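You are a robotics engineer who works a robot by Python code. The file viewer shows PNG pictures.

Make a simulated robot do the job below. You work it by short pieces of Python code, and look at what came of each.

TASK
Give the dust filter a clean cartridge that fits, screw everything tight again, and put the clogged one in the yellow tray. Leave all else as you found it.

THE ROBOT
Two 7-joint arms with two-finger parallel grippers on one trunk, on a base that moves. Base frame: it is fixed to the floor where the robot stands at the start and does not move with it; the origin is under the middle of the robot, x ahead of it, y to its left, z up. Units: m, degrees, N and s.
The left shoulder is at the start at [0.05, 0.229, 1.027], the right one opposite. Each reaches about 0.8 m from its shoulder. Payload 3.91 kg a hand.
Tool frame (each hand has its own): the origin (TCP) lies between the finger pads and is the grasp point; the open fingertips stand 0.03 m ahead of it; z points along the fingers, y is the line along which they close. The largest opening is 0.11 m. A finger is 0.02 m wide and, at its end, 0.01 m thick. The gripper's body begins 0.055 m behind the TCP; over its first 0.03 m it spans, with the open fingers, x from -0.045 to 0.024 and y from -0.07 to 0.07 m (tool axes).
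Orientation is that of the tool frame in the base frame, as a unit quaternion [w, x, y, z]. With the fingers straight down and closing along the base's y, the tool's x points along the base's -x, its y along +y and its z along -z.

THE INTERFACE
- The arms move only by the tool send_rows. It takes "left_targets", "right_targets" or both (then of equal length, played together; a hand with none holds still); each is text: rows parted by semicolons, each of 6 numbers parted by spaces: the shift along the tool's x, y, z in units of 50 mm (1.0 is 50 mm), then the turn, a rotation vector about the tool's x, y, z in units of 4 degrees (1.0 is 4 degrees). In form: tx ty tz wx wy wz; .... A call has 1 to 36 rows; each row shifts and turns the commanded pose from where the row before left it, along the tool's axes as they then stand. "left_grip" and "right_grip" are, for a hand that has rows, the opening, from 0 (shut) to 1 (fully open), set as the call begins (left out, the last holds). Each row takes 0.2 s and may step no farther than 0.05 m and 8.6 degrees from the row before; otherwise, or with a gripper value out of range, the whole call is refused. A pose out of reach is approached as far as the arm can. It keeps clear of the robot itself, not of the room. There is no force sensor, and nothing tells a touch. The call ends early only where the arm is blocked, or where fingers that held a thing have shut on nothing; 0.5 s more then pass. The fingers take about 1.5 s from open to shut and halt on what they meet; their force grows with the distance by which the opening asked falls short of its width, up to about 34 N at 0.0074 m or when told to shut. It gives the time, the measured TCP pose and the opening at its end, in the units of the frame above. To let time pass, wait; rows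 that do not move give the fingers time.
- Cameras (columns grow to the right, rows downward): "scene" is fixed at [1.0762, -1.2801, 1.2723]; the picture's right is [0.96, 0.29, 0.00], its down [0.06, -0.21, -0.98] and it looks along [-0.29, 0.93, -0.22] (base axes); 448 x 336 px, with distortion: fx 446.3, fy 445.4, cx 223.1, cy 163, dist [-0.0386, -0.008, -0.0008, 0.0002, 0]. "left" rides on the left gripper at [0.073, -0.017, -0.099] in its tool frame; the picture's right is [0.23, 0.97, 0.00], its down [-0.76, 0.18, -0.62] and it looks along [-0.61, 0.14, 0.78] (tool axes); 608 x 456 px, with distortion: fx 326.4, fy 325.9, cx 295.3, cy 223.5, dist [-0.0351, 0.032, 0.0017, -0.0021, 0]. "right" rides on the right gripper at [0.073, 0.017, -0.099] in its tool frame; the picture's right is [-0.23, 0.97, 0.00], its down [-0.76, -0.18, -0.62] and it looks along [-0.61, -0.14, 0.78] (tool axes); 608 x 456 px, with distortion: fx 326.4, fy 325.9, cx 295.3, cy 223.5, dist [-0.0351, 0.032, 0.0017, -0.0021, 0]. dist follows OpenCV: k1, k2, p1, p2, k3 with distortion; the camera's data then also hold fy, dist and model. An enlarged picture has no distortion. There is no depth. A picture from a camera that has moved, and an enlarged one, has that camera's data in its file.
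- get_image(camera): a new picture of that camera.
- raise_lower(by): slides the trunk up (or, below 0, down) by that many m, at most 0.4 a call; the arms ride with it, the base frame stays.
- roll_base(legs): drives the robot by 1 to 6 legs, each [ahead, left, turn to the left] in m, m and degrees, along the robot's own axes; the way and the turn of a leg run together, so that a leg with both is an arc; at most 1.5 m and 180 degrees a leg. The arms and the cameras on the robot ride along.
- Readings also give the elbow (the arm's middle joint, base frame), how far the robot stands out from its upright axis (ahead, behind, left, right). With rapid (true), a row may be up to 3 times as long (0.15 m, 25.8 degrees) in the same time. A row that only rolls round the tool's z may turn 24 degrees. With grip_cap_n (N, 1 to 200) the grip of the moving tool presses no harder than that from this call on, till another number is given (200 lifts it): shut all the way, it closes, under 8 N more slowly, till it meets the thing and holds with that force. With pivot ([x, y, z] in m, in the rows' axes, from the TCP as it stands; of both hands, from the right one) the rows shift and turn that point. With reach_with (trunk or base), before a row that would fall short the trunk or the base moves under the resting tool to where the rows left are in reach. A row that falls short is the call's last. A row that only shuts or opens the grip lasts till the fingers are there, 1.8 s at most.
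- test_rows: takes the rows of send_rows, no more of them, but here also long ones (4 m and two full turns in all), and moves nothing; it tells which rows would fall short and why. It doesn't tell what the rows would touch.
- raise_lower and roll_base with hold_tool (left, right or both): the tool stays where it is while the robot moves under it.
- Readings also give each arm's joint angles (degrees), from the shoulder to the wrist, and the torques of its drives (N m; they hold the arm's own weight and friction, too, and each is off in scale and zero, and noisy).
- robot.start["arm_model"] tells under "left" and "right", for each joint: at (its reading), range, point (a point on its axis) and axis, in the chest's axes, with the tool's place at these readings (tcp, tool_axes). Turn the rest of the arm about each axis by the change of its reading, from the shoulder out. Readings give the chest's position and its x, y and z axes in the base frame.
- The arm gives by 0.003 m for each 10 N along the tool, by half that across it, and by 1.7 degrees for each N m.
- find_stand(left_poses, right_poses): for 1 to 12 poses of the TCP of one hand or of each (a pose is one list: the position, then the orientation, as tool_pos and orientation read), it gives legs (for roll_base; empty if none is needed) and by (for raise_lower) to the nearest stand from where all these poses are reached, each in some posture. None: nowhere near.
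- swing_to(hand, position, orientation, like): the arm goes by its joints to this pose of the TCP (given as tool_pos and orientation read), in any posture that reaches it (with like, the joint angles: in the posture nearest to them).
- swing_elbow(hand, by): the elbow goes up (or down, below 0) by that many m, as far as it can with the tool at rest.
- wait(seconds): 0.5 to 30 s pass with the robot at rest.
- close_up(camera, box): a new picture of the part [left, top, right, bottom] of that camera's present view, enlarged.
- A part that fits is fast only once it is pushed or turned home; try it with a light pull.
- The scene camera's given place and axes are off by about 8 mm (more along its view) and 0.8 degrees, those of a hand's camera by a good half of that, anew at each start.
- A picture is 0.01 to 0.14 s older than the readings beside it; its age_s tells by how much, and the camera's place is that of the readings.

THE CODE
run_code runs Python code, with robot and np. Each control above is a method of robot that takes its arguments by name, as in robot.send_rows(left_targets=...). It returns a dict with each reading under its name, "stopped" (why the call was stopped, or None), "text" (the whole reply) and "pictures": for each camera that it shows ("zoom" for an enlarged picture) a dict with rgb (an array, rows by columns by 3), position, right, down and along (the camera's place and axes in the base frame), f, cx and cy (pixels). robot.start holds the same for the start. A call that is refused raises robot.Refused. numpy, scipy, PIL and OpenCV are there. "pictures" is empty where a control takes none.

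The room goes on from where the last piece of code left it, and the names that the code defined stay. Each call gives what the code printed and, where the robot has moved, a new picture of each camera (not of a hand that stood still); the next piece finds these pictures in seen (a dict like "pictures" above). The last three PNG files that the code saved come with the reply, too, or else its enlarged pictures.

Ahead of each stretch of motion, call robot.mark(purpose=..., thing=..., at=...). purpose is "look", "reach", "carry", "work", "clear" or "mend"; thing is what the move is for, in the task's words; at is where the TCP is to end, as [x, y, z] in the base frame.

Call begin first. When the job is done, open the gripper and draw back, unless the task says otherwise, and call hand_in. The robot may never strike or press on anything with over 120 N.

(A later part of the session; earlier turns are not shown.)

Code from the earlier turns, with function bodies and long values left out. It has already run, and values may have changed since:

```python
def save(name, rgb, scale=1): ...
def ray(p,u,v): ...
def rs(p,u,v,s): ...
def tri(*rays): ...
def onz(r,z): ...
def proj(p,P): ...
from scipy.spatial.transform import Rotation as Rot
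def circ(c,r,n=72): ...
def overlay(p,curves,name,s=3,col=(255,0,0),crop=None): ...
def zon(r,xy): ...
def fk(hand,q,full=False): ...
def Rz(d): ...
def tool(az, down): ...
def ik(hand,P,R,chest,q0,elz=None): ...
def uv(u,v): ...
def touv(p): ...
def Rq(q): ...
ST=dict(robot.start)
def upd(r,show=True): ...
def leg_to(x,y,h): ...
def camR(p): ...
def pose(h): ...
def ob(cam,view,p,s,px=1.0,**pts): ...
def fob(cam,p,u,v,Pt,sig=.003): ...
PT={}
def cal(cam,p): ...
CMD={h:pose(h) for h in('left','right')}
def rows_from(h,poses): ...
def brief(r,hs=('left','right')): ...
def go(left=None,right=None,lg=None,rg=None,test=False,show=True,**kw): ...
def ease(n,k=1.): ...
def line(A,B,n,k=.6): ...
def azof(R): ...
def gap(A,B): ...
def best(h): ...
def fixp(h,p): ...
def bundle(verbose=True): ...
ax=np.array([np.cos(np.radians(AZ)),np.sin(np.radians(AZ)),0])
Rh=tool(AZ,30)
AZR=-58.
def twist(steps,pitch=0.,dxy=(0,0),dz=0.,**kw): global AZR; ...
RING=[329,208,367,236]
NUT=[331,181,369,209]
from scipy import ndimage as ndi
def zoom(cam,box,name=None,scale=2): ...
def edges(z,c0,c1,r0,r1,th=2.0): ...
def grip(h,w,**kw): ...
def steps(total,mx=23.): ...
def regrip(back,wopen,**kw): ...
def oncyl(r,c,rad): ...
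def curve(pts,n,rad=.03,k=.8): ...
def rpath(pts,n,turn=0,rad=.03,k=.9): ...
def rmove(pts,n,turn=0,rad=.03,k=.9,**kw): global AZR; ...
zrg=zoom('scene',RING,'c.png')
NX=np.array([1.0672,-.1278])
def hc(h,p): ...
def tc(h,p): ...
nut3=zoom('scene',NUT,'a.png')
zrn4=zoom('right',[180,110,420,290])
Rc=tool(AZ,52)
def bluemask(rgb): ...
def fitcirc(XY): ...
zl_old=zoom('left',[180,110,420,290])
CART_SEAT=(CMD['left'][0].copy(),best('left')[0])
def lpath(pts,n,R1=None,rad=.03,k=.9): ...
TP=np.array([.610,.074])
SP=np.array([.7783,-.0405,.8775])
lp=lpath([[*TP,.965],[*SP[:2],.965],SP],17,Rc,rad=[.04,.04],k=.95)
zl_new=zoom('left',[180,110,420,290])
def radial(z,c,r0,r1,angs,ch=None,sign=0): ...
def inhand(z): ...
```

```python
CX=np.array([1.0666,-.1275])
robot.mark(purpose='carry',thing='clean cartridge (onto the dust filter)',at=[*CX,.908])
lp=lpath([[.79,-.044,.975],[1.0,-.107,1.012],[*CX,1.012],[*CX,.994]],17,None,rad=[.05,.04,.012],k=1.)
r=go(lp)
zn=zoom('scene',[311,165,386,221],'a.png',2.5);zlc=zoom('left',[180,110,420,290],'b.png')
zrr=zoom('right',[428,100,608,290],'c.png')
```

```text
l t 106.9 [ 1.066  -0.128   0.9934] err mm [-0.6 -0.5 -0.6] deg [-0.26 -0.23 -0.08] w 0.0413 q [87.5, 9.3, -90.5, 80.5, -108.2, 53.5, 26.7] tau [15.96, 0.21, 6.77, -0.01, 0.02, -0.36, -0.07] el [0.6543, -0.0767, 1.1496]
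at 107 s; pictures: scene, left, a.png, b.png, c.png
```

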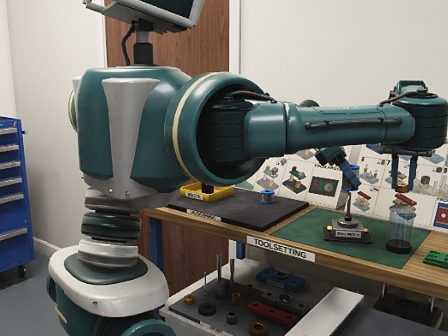

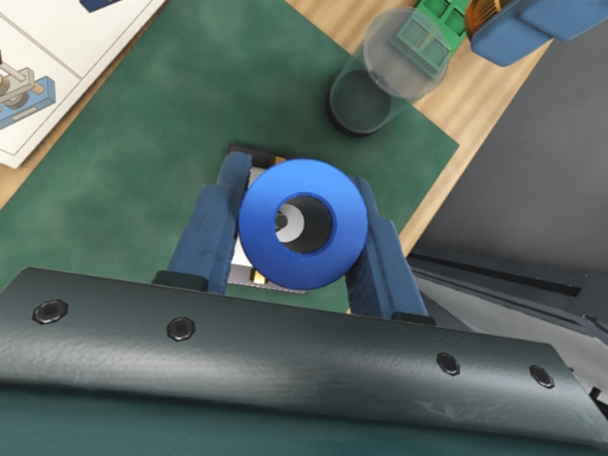

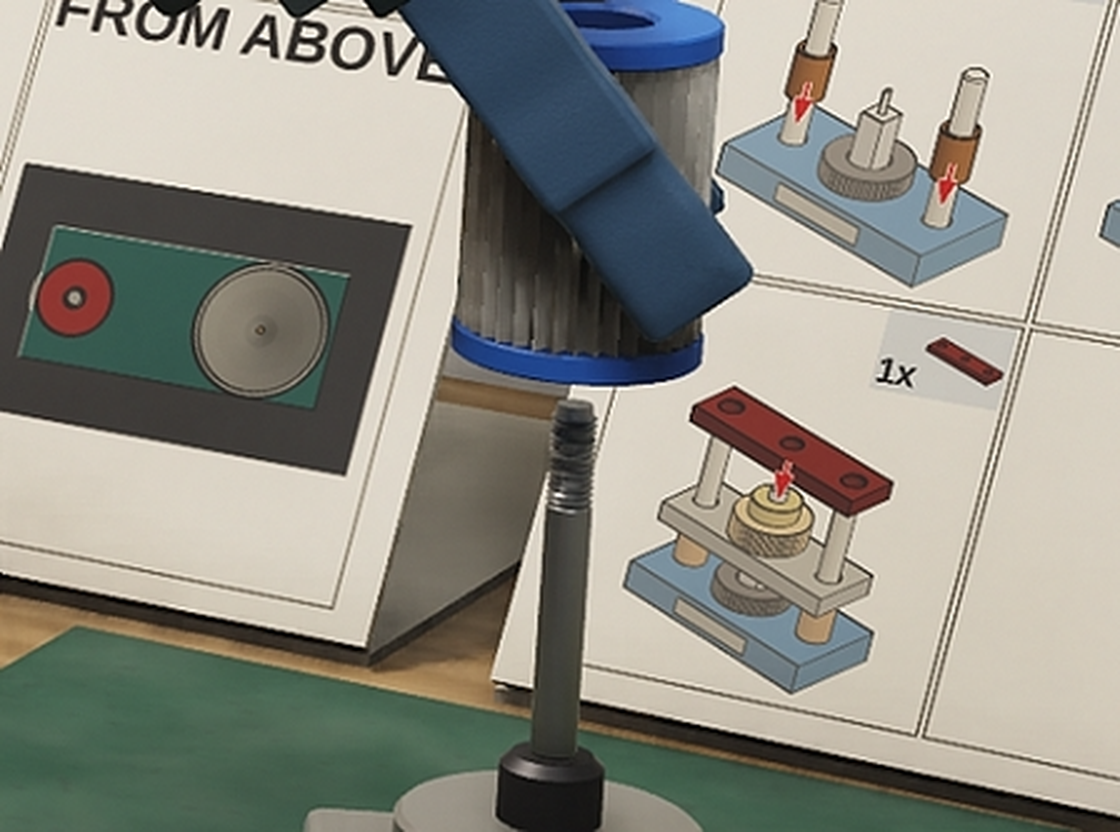

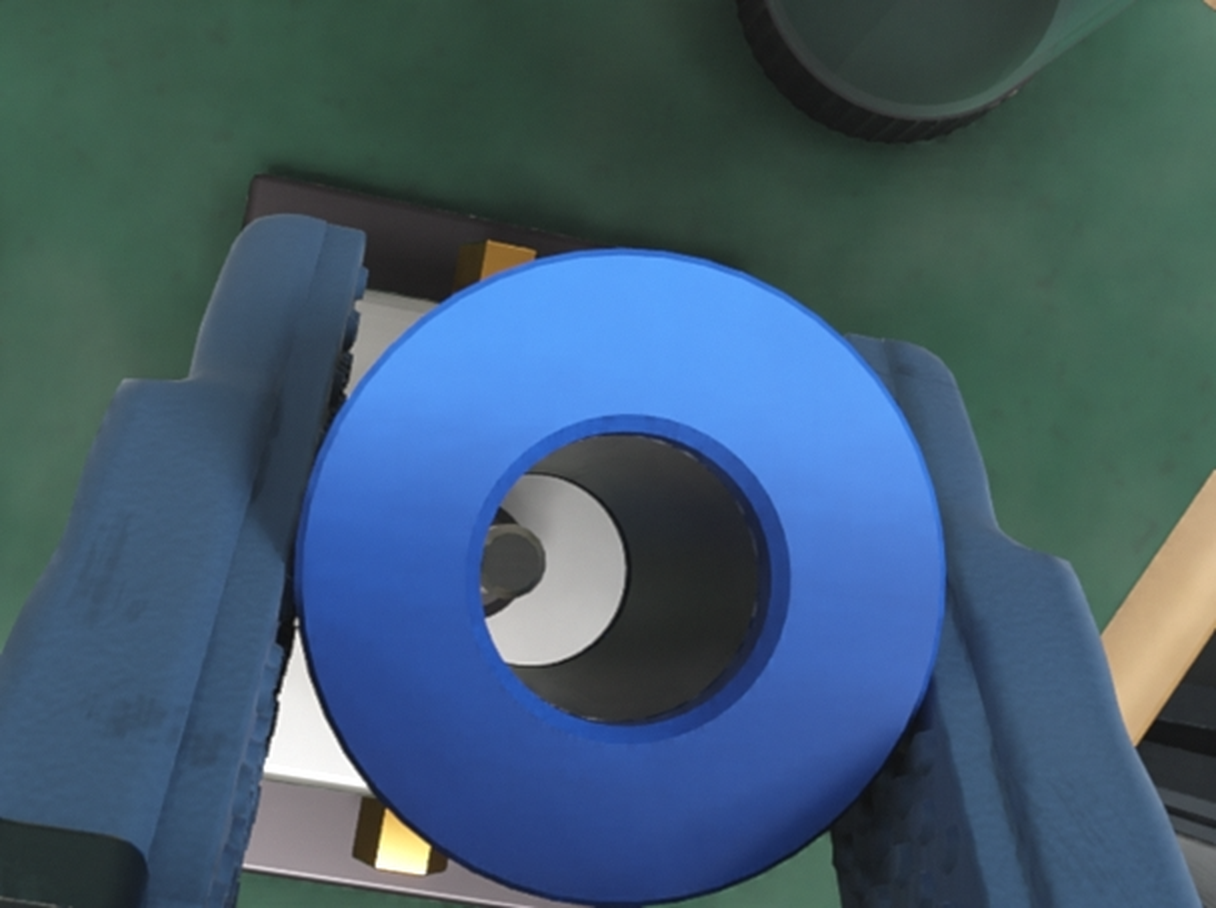

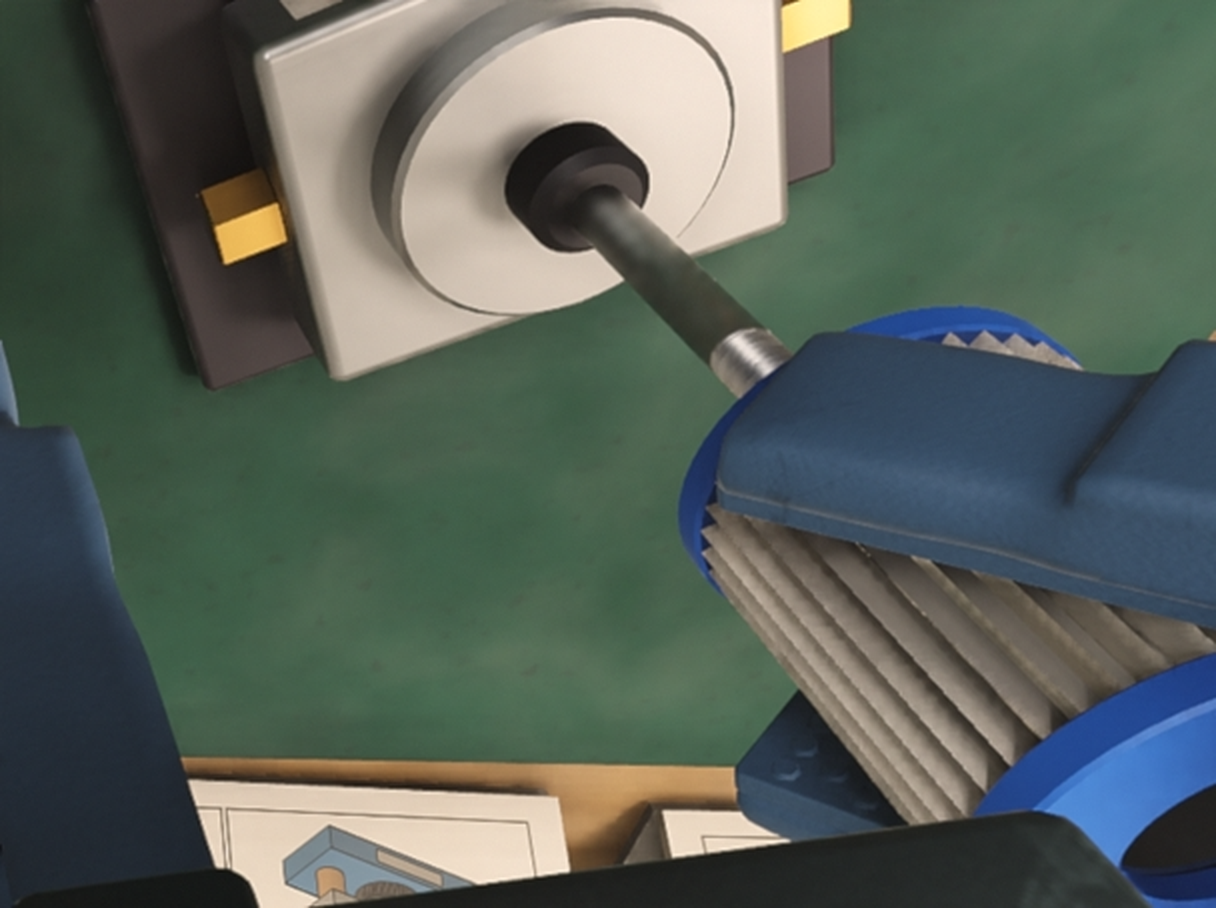

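```python
CX=np.array([1.0668,-.1262])
zs=[.989,.977,.961,.945,.932,.924,.919,.915,.9115,.9085,.9062]
P0=CMD['left'][0]
lp=[(np.array([*(P0[:2]+(CX-P0[:2])*min(1,(i+1)/2)),z]),Rc) for i,z in enumerate(zs)]
r=go(lp)
zrg2=zoom('scene',RING);zn2=zoom('scene',NUT)
save('a.png',np.vstack([np.hstack([nut3['rgb'],zn2['rgb']]),np.hstack([zrg['rgb'],zrg2['rgb']])]),1.5)
zlc=zoom('left',[180,110,420,290]);save('b.png',np.hstack([zl_old['rgb'],zlc['rgb']]))
print(edges(nut3,250,265,200,270),edges(zn2,250,265,200,270))
print(edges(zrg,165,175,120,200),edges(zrg2,165,175,120,200))
```

```text
l t 109.3 [ 1.0674 -0.1275  0.9071] err mm [ 0.6 -1.3  0.9] deg [-0.15 -0.22 -0.04] w 0.0413 q [79.5, 7.9, -95.5, 76.3, -115.3, 45.4, 27.6] tau [14.3, -0.83, 5.11, 0.5, -0.02, -0.19, -0.01] el [0.6595, -0.0866, 1.1098]
[(210.0, -20.4), (212.7, 2.5), (225.4, 10.0), (229.68, 5.8), (233.86, -15.4), (252.07, -11.5)] [(202.24, -11.2), (214.0, 16.3), (233.24, -12.2), (250.42, -9.8), (257.79, 3.9)]
[(137.35, 6.5), (142.03, 36.0), (145.93, -27.7), (161.25, -2.9), (165.16, 10.0), (172.35, 36.7), (180.48, -45.3)] [(137.91, -10.2), (141.68, 14.5), (145.4, -10.7), (161.29, -3.9), (164.81, 4.6), (173.33, 50.3), (180.95, -57.8)]
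at 109 s; pictures: scene, left, a.png, b.png
```

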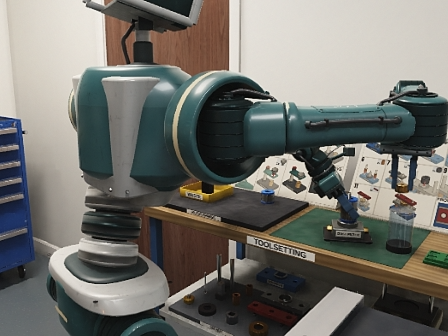

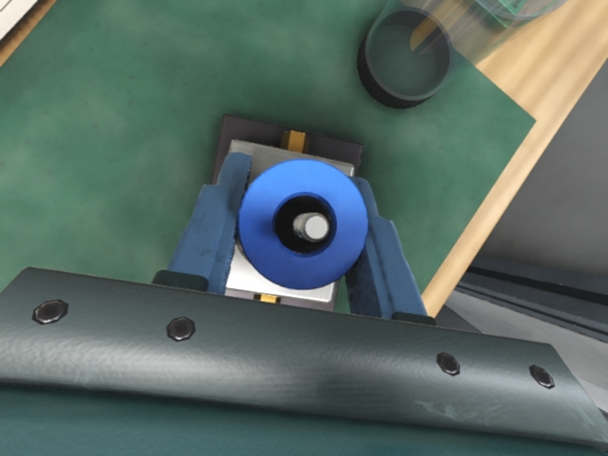

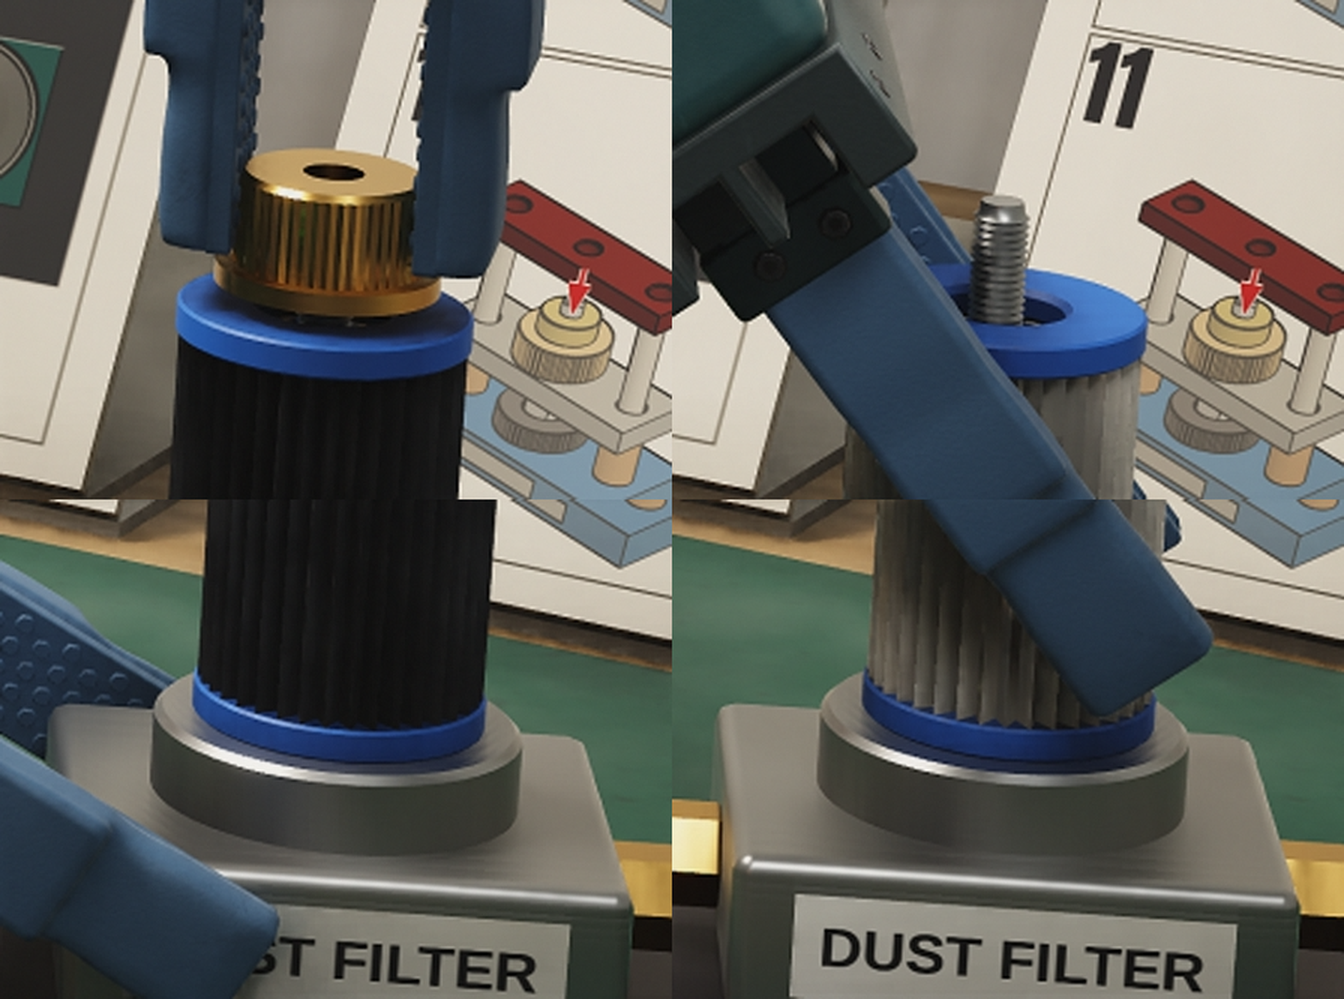

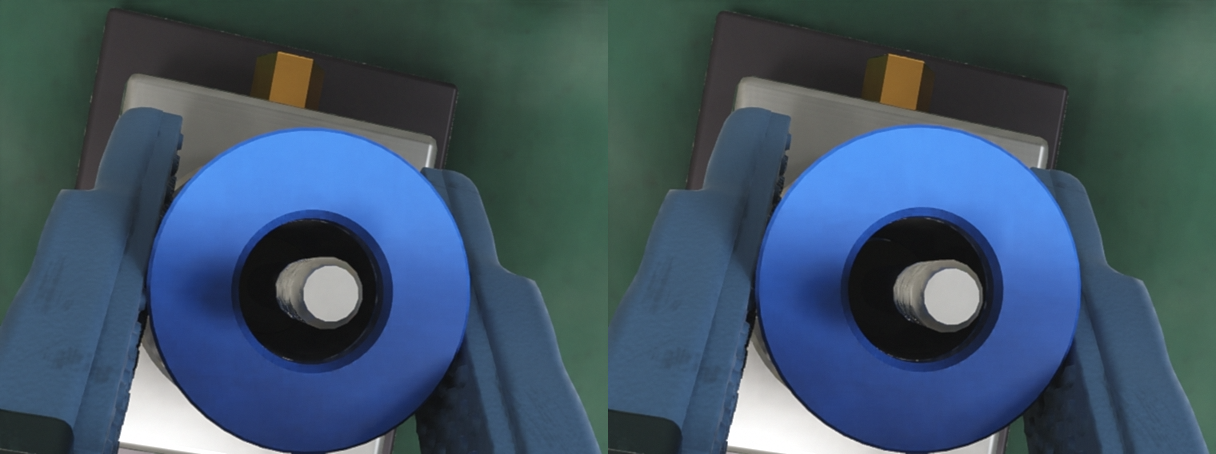

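```python
zl_=hc('left',zlc);a,b=onz(ray(zl_,719-608,11),.8286),onz(ray(zl_,1067-608,88),.8286);print(a,b,np.degrees(np.arctan2(*(a-b)[1::-1]))-90)
Ph2=np.array([1.0672,-.1270,.858])-.042*ax
CMD['right']=(best('right')[0]+[0,0,.001],CMD['right'][1]);print(CMD['right'][0])
lp=line(CMD['left'],(Ph2,Rh),7)
rp=[(P,Rz(-2*min(1,(i+1)/2))@CMD['right'][1]) for i,P in enumerate(curve([CMD['right'][0],[*NX,1.006],[*NX,.989]],11,.012,1.))]
print(min(gap(a,b) for a,b in zip(lp+[lp[-1]]*4,rp)),[round(gap(a,b),3) for a,b in zip(lp+[lp[-1]]*4,rp)])
go(lp,rp,test=True)
```

```text
[ 1.1214 -0.0776  0.8286] [ 1.1307 -0.165   0.8286] 6.089313622315558
[ 1.1849 -0.1959  1.0118]
-0.004615341380056107 [np.float64(0.042), np.float64(0.044), np.float64(0.044), np.float64(0.041), np.float64(0.036), np.float64(0.03), np.float64(0.021), np.float64(0.007), np.float64(-0.003), np.float64(-0.004), np.float64(-0.005)]
every row is in reach
at 109 s; pictures: scene
```

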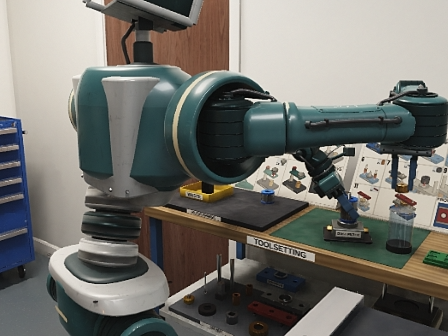

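```python
robot.mark(purpose='clear',thing='clean cartridge',at=[*CX,.907])
grip('left',.09,show=False)
robot.mark(purpose='carry',thing='brass nut (back onto the rod; the left hand steadies the filter)',at=[*NX,.969])
r=go(lp,rp);AZR-=2
if not r['stopped']: grip('left',0)
zn5=zoom('scene',[331,176,369,204],'a.png');zrn5=zoom('right',[180,110,420,290],'b.png')
print(best('right')[0])
```

```text
l t 112.9 [ 1.0257 -0.1325  0.8567] err mm [ 0.3 -1.3 -1.3] deg [-0.09  0.19 -0.16] w 0.0907 q [58.4, 20.9, -88.0, 89.5, -159.4, 28.2, 46.9] tau [14.22, -1.1, 5.84, 2.64, -0.02, -0.34, -0.07] el [0.5742, -0.0888, 1.0104]
r t 112.9 [ 1.0675 -0.1285  0.9881] err mm [ 0.3 -0.7 -0.9] deg [-0.01 -0.16  0.3 ] w 0.0244 q [90.0, 22.2, -87.6, 72.7, -90.9, 92.4, -156.1] tau [16.18, 0.78, 6.34, -1.07, 0.03, 0.01, 0.06] el [1.1316, -0.4198, 1.1662]
l t 114.1 [ 1.0258 -0.1321  0.8568] err mm [ 0.4 -0.9 -1.2] deg [-0.09  0.19 -0.16] w 0.0698 q [58.4, 20.9, -88.0, 89.4, -159.5, 28.2, 46.9] tau [13.86, -1.35, 6.13, 2.89, 0.0, -0.31, -0.07] el [0.5742, -0.0888, 1.0104]
[ 1.0677 -0.1279  0.9885]
at 114 s; pictures: scene, right, left, a.png, b.png
```

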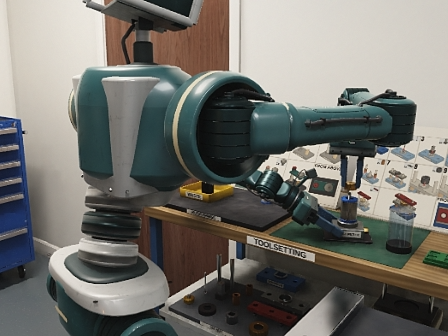

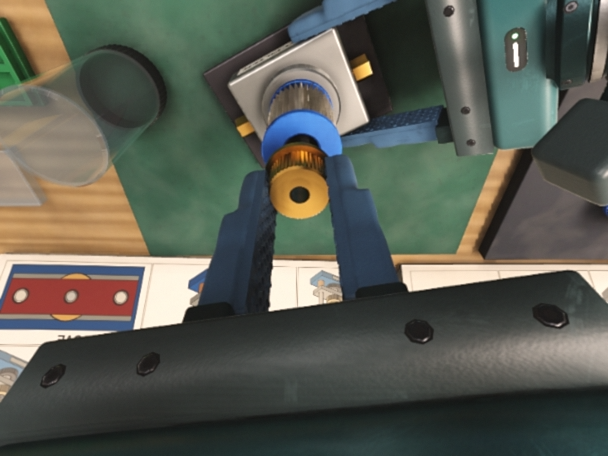

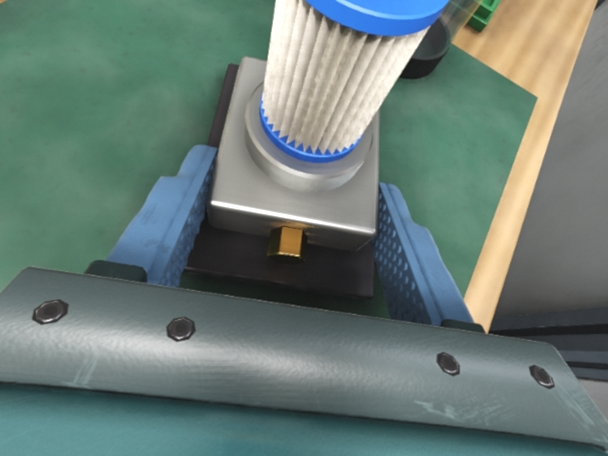

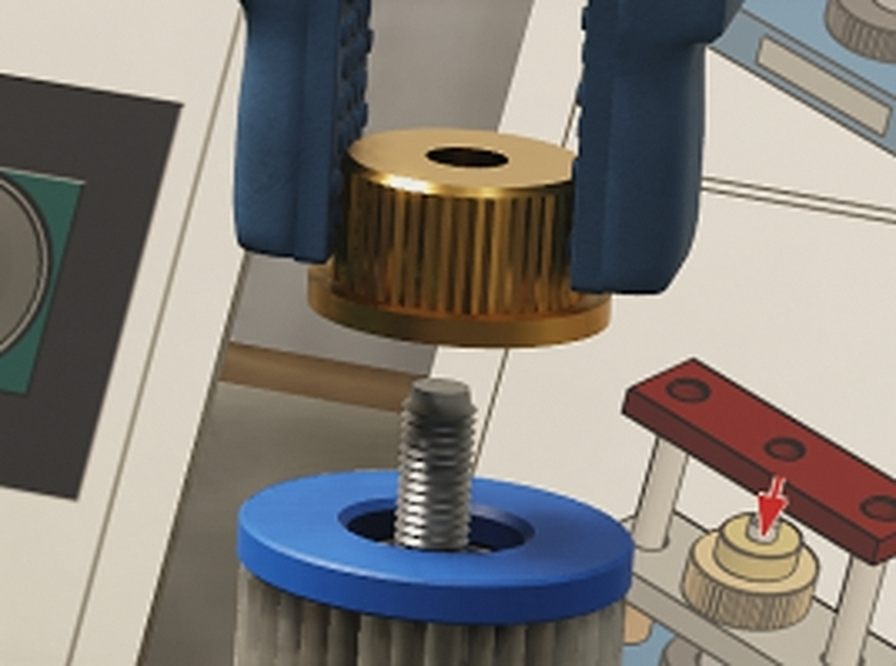

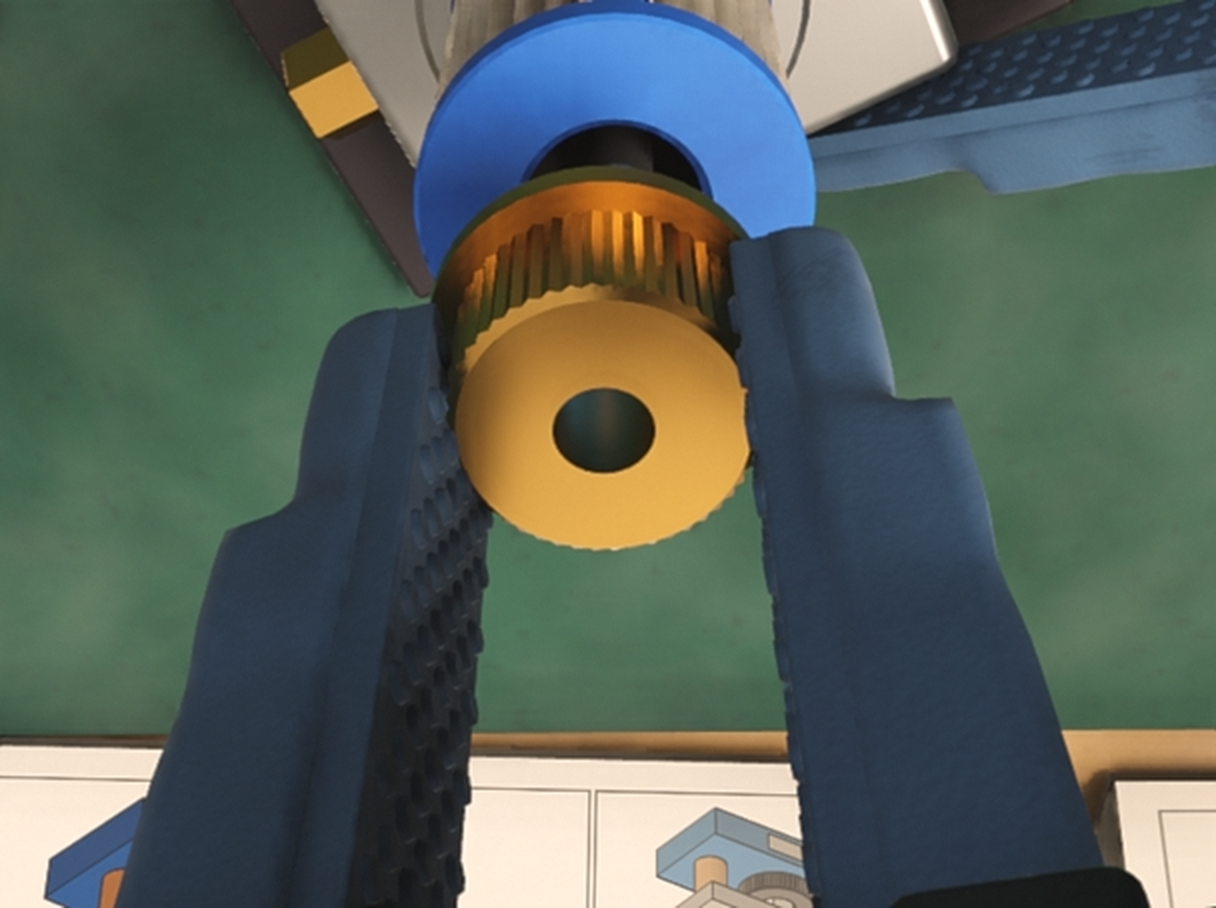

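```python
s5=cal('scene',zn5);h5=hc('right',zrn5)
Pn,e=tri(rs(h5,604,430,2),rs(s5,467,157,2));print('nut',Pn,e)
print('nut scene',onz(rs(s5,467,157,2),Pn[2]),'rod scene',zon(rs(s5,442,386,2),[1.0673,-.1274]),'nut',zon(rs(s5,467,157,2),Pn[:2]),'flange',zon(rs(s5,460,296,2),Pn[:2]))
print('cart scene',zon(rs(s5,436,522,2),[1.0673,-.1274]))
pts=radial(zrn5,(308,105),85,110,np.r_[np.arange(160,215,3),np.arange(325,368,3)],sign=-1)
print('cart outer',fitcirc(np.array([onz(ray(h5,*p),.9265)[:2] for p in pts])))
print('cart hole',fitcirc(np.array([onz(rs(h5,*p,2),.9275)[:2] for p in [(522,180),(543,149),(580,126),(618,119),(660,127),(695,155),(712,195)]])))
print('block corner',onz(rs(h5,952,60,2),.8543),PT['bBL']-[1.0679,-.1279,0])
pts=radial(zrn5,(308,105),85,115,np.arange(235,305,3),sign=-1)
print('cart lower rim',np.array([onz(ray(h5,*p),.9228) for p in pts])[:,1].min()+.0209)
print('nut in cam',onz(rs(h5,604,430,2),Pn[2]))
overlay(h5,[circ([1.0673,-.1274,.9272],.0209),circ([1.0673,-.1274,.9275],.0105),circ([1.0673,-.1274,.867],.0265)],'b.png',2)
save('a.png',zrn4['rgb'],2)
```

```text
nut [ 1.0677 -0.1291  0.9703] [0.00014683125287699188, 0.00014683125287660682]
nut scene [ 1.0679 -0.1289  0.9703] rod scene [ 1.0669 -0.1274  0.9437] nut [ 1.0679 -0.1291  0.9703] flange [ 1.0681 -0.1291  0.9546]
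cart scene [ 1.0672 -0.1274  0.9281]
cart outer [ 1.0669 -0.1272  0.021 ]
cart hole [ 1.0667 -0.1273  0.0102]
block corner [ 1.0248 -0.0986  0.8543] [-0.0413  0.0289  0.8544]
cart lower rim -0.12706418683090948
nut in cam [ 1.0676 -0.1291  0.9703]
at 114 s; pictures: b.png, a.png
```

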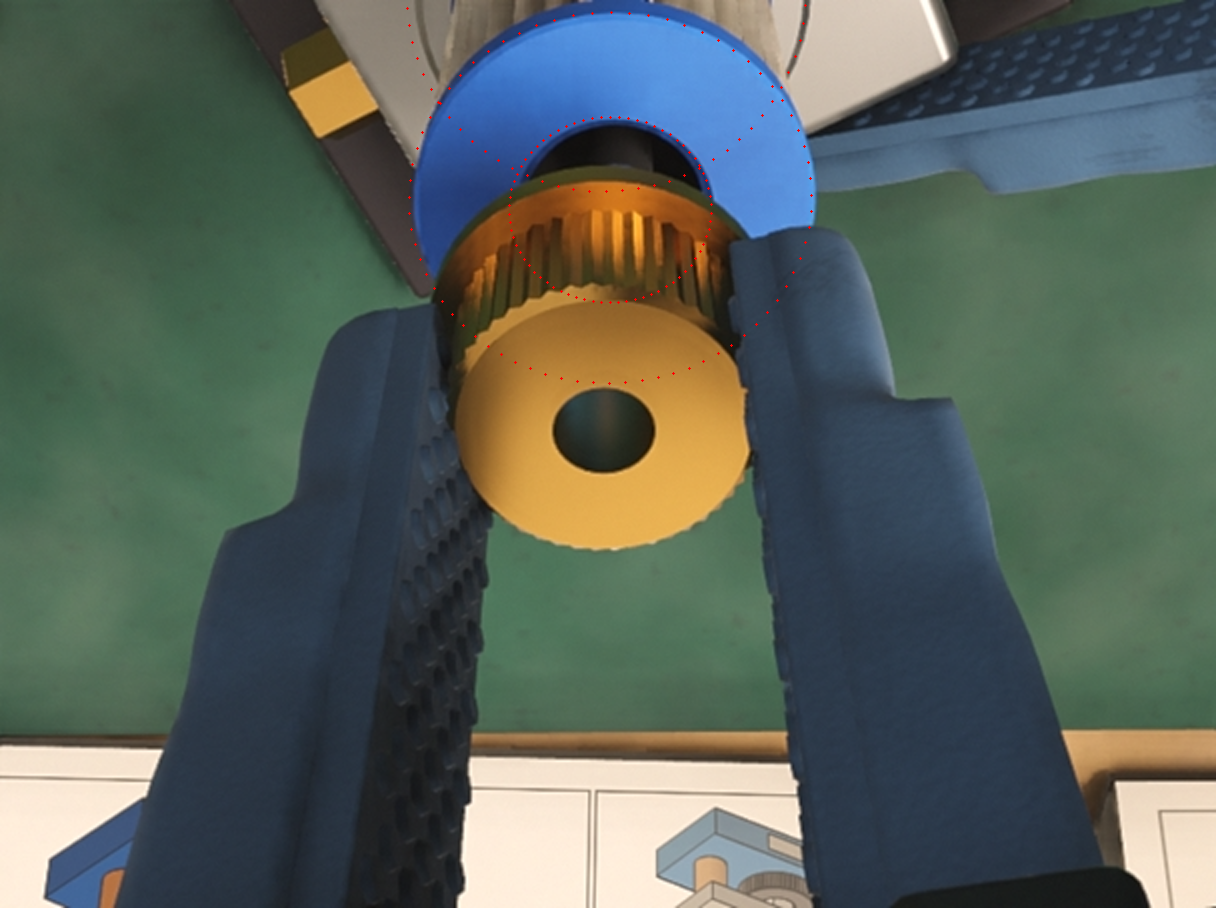

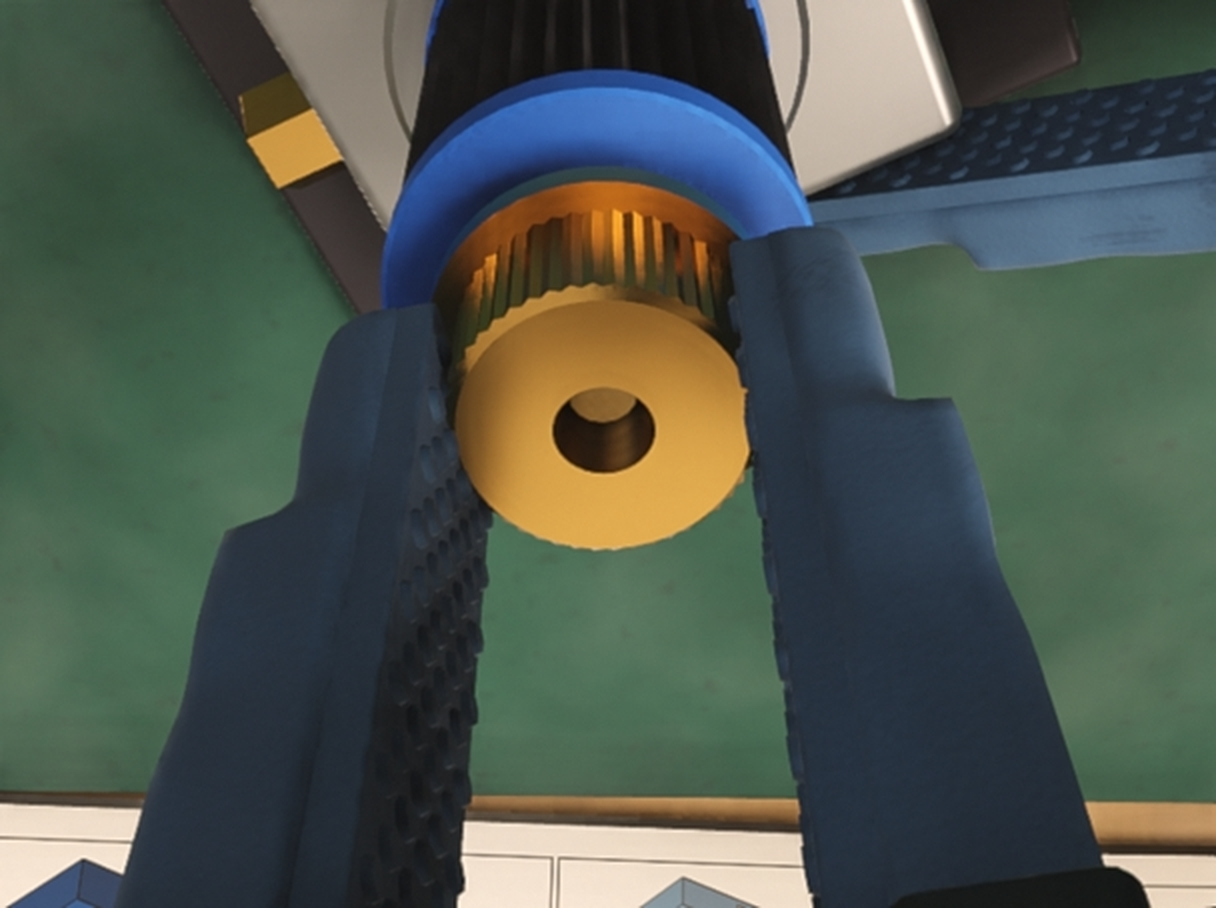

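```python
P0,R0_=CMD['right'];NX2=P0[:2]+[-.0011,.0016]
rp=[(np.array([*NX2,z]),R0_) for z in (.986,.982,.979,.975,.971,.968,.966)]
r=go(right=rp)
nut6=zoom('scene',NUT,'a.png');print(edges(nut6,215,230,70,270));zrn6=zoom('right',[180,110,420,290],'b.png')
```

```text
r t 115.7 [ 1.0671 -0.1261  0.9669] err mm [1.  0.1 0.9] deg [-0.01 -0.16  0.3 ] w 0.0244 q [88.1, 21.8, -88.4, 72.2, -92.1, 90.4, -156.2] tau [14.29, 0.01, 5.28, -1.04, -0.08, -0.62, 0.08] el [1.1343, -0.4198, 1.1564]
[(95.94, 4.6), (98.68, -4.5), (107.27, -43.5), (117.88, 47.0), (127.47, -4.4), (133.44, -31.3), (208.28, -10.2), (218.12, 2.2), (224.53, 13.0), (229.19, 6.4), (233.05, -18.1), (250.72, -8.0)]
at 116 s; pictures: scene, right, a.png, b.png
```

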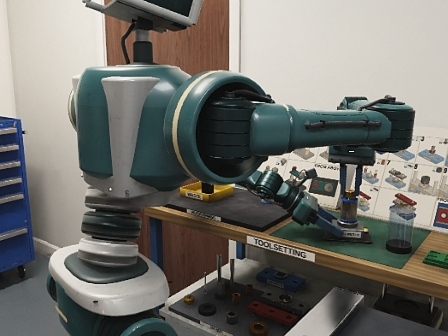

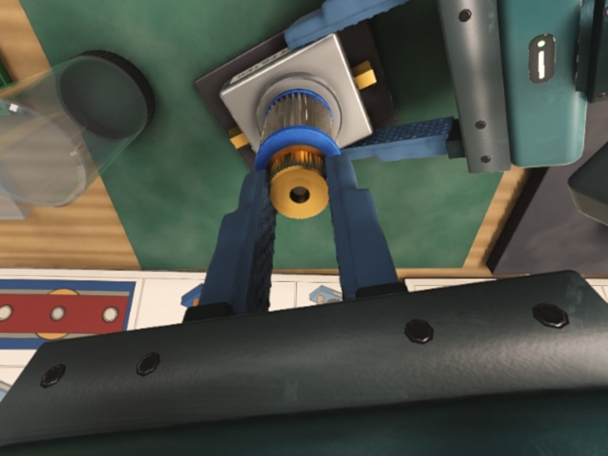

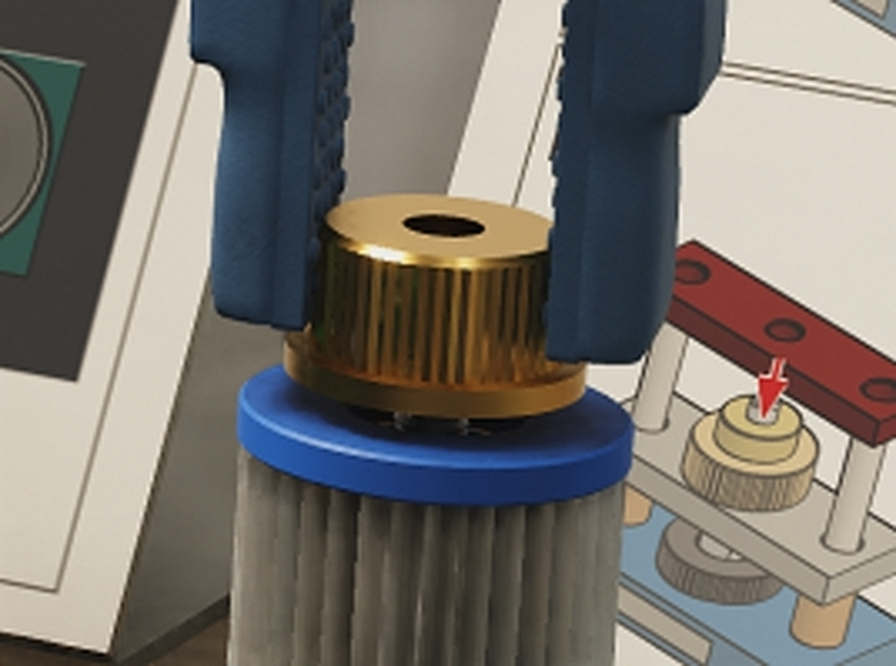

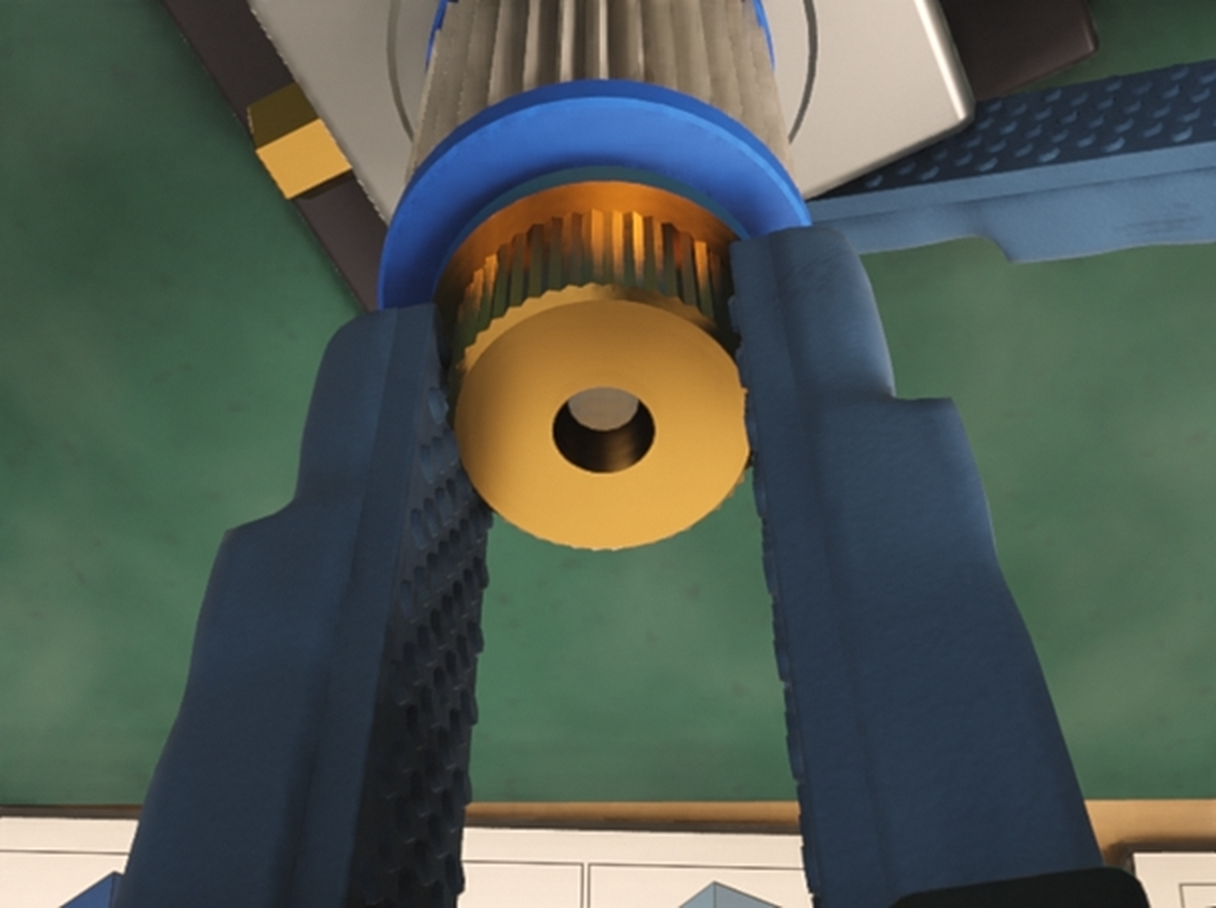

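```python
robot.mark(purpose='work',thing='brass nut (screw tight)',at=[*NX2,.963])
P0,R0_=CMD['right'];AXc=P0+.0009*R0_[:,0];print(AXc)
a=np.cumsum(steps(-320))
rp=[(AXc-.0009*(Rz(t)@R0_)[:,0]+[0,0,.00125*t/360],Rz(t)@R0_) for t in a]
r=go(right=rp);AZR-=320;NI=320
nut7=zoom('scene',NUT,'a.png');print(edges(nut7,215,230,70,270))
```

```text
[ 1.066  -0.1271  0.966 ]
r t 119.2 [ 1.0674 -0.127   0.9656] err mm [ 1.9 -0.7  0.7] deg [-0.11 -0.2  -0.15] w 0.0244 q [83.7, 21.5, -81.4, 72.2, -97.6, 94.4, 163.9] tau [14.66, 0.05, 5.42, -1.68, -0.48, -0.71, 0.12] el [1.1276, -0.42, 1.1386]
[(100.67, 2.8), (103.46, -5.3), (112.02, -46.3), (122.62, 40.7), (131.68, -4.2), (138.43, -33.3), (195.99, 2.9), (199.9, -4.0), (213.21, -11.2), (216.96, 2.1), (224.3, 8.8), (229.4, 9.8), (232.98, -12.8), (250.39, -7.1)]
at 119 s; pictures: scene, right, a.png
```

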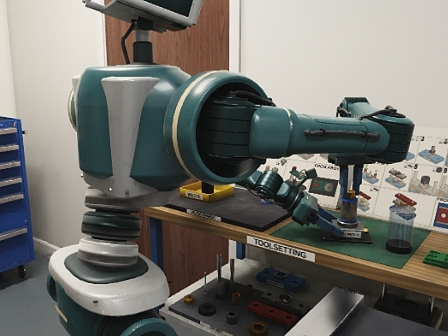

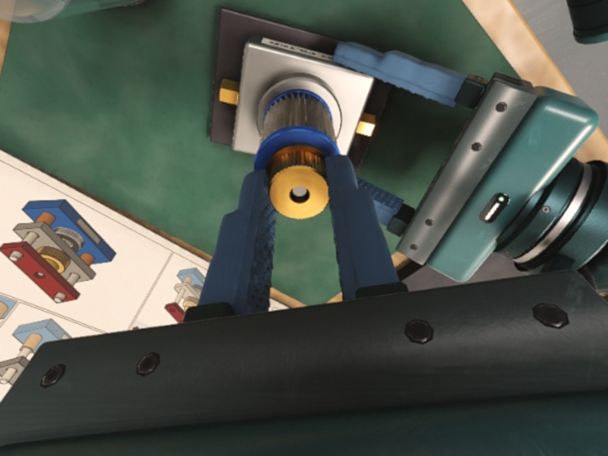

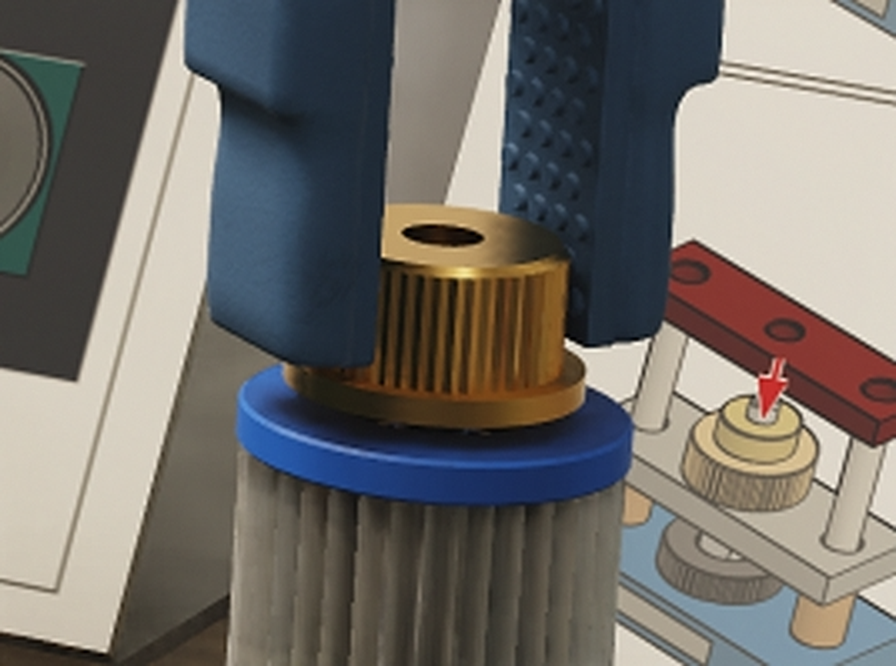

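```python
d=np.array([1.0663,-.1272])-CMD['right'][0][:2]
r=regrip(300,.044,dz=.0013,dxy=d)
r=twist(steps(-296),pitch=.00125,dz=-.0004);NI+=296
nut8=zoom('scene',NUT);print(edges(nut8,215,230,70,270))
if not r['stopped'] and abs(r['right_joint torques'][6])<.25:
    r=regrip(296,.044,dz=.0004)
    r=twist(steps(-296),pitch=.00125,dz=-.0004);NI+=296
nut9=zoom('scene',NUT,'a.png');print(edges(nut9,215,230,70,270),NI)
```

```text
r t 123.8 [ 1.0678 -0.1283  0.9648] err mm [ 1.5 -1.1 -1.4] deg [0.39 0.24 0.26] w 0.0255 q [87.0, 22.4, -87.0, 72.9, -92.9, 90.6, -136.1] tau [15.95, 1.97, 5.89, -1.65, -0.28, 0.44, 0.05] el [1.1326, -0.4222, 1.1483]
r t 127.0 [ 1.0678 -0.1281  0.9642] err mm [ 1.5 -0.9 -0.6] deg [0.31 0.1  0.15] w 0.0255 q [84.7, 22.1, -83.0, 72.9, -96.2, 93.1, 160.0] tau [16.12, 2.38, 6.15, -1.47, -0.48, 0.46, 0.09] el [1.1298, -0.4199, 1.1398]
[(103.88, 2.7), (107.25, -6.5), (116.72, -46.1), (126.85, 48.0), (136.64, -3.2), (143.13, -34.3), (200.75, 3.7), (204.35, -4.1), (217.35, -9.4), (224.93, 7.2), (229.52, 9.4), (232.97, -8.1), (250.41, -6.5)]
r t 131.5 [ 1.067  -0.1273  0.963 ] err mm [ 0.7 -0.1 -2.2] deg [ 0.06 -0.1   0.26] w 0.0255 q [87.4, 22.2, -87.4, 72.6, -92.7, 90.7, -136.1] tau [16.1, 1.35, 6.1, -1.55, -0.19, 0.3, 0.01] el [1.1326, -0.4197, 1.1509]
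r t 134.7 [ 1.0667 -0.1258  0.9625] err mm [ 0.4  1.4 -1.2] deg [ 0.31  0.1  -0.26] w 0.0242 q [85.1, 22.0, -83.6, 72.7, -95.7, 92.8, 160.2] tau [16.33, 3.23, 5.88, -2.09, -0.77, 0.88, 0.07] el [1.1314, -0.4198, 1.1407]
[(111.7, -10.1), (121.05, -39.3), (129.93, 36.0), (140.04, -2.8), (144.08, 3.8), (147.2, -30.6), (208.83, -2.6), (221.69, -3.6), (229.25, 11.7), (232.89, -11.4), (250.38, -7.0)] 912
at 135 s; pictures: scene, right, a.png
```

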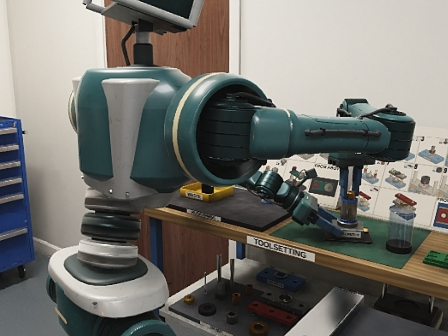

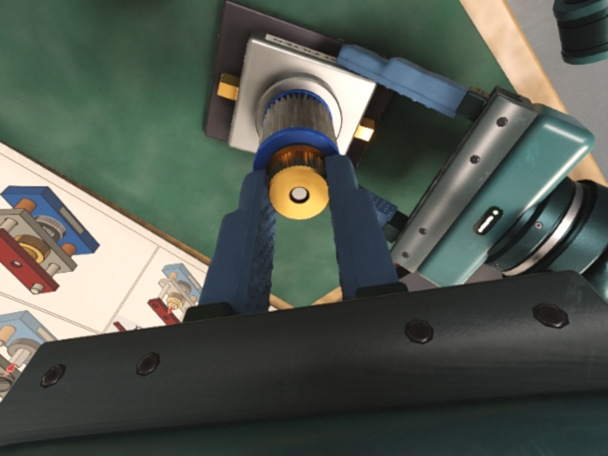

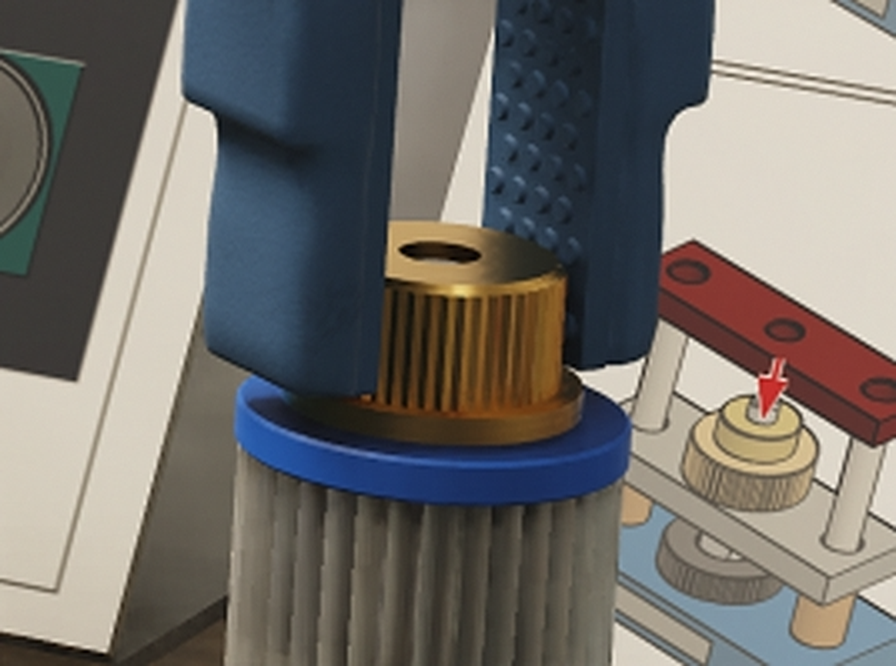

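```python
def lag():
    return float(np.degrees(Rot.from_matrix(pose('right')[1]@CMD['right'][1].T).as_rotvec())[2])
r=regrip(260,.044,dz=.0008)
r=twist(steps(-145),pitch=.00125,dz=-.0002);NI+=145
for i in range(5):
    if ST['right_joint torques'][6]>.28: break
    r=twist([-10],pitch=.00125,show=False);NI+=10
    z=zoom('scene',NUT);print(NI,r['right_joint torques'][6],round(lag(),2),r['right_width'],edges(z,215,230,110,160,12))
    if r['stopped']: break
nut10=zoom('scene',NUT,'a.png');zrn10=zoom('right',[180,110,420,290],'b.png')
```

```text
r t 138.9 [ 1.0684 -0.1278  0.9638] err mm [ 2.1 -0.6 -0.7] deg [0.33 0.08 0.24] w 0.0253 q [87.4, 22.4, -87.2, 72.8, -92.8, 90.6, -100.0] tau [15.65, 0.96, 5.53, -1.42, 0.09, 0.63, 0.03] el [1.1334, -0.4203, 1.1521]
r t 140.9 [ 1.0659 -0.1288  0.9632] err mm [-0.4 -1.6 -0.6] deg [-0.27  0.24  0.08] w 0.0245 q [85.6, 22.0, -84.5, 72.6, -94.7, 92.6, 45.2] tau [16.69, 1.36, 6.59, -2.6, -0.9, -0.52, 0.05] el [1.1305, -0.4235, 1.1428]
1067 0.1 0.18 0.0245 [(123.45, -40.6), (129.85, 33.8), (149.89, -29.5)]
1077 0.15 -0.14 0.0245 []
1087 0.26 0.21 0.0245 []
1097 0.49 0.68 0.0245 []
at 143 s; pictures: scene, right, a.png, b.png
```

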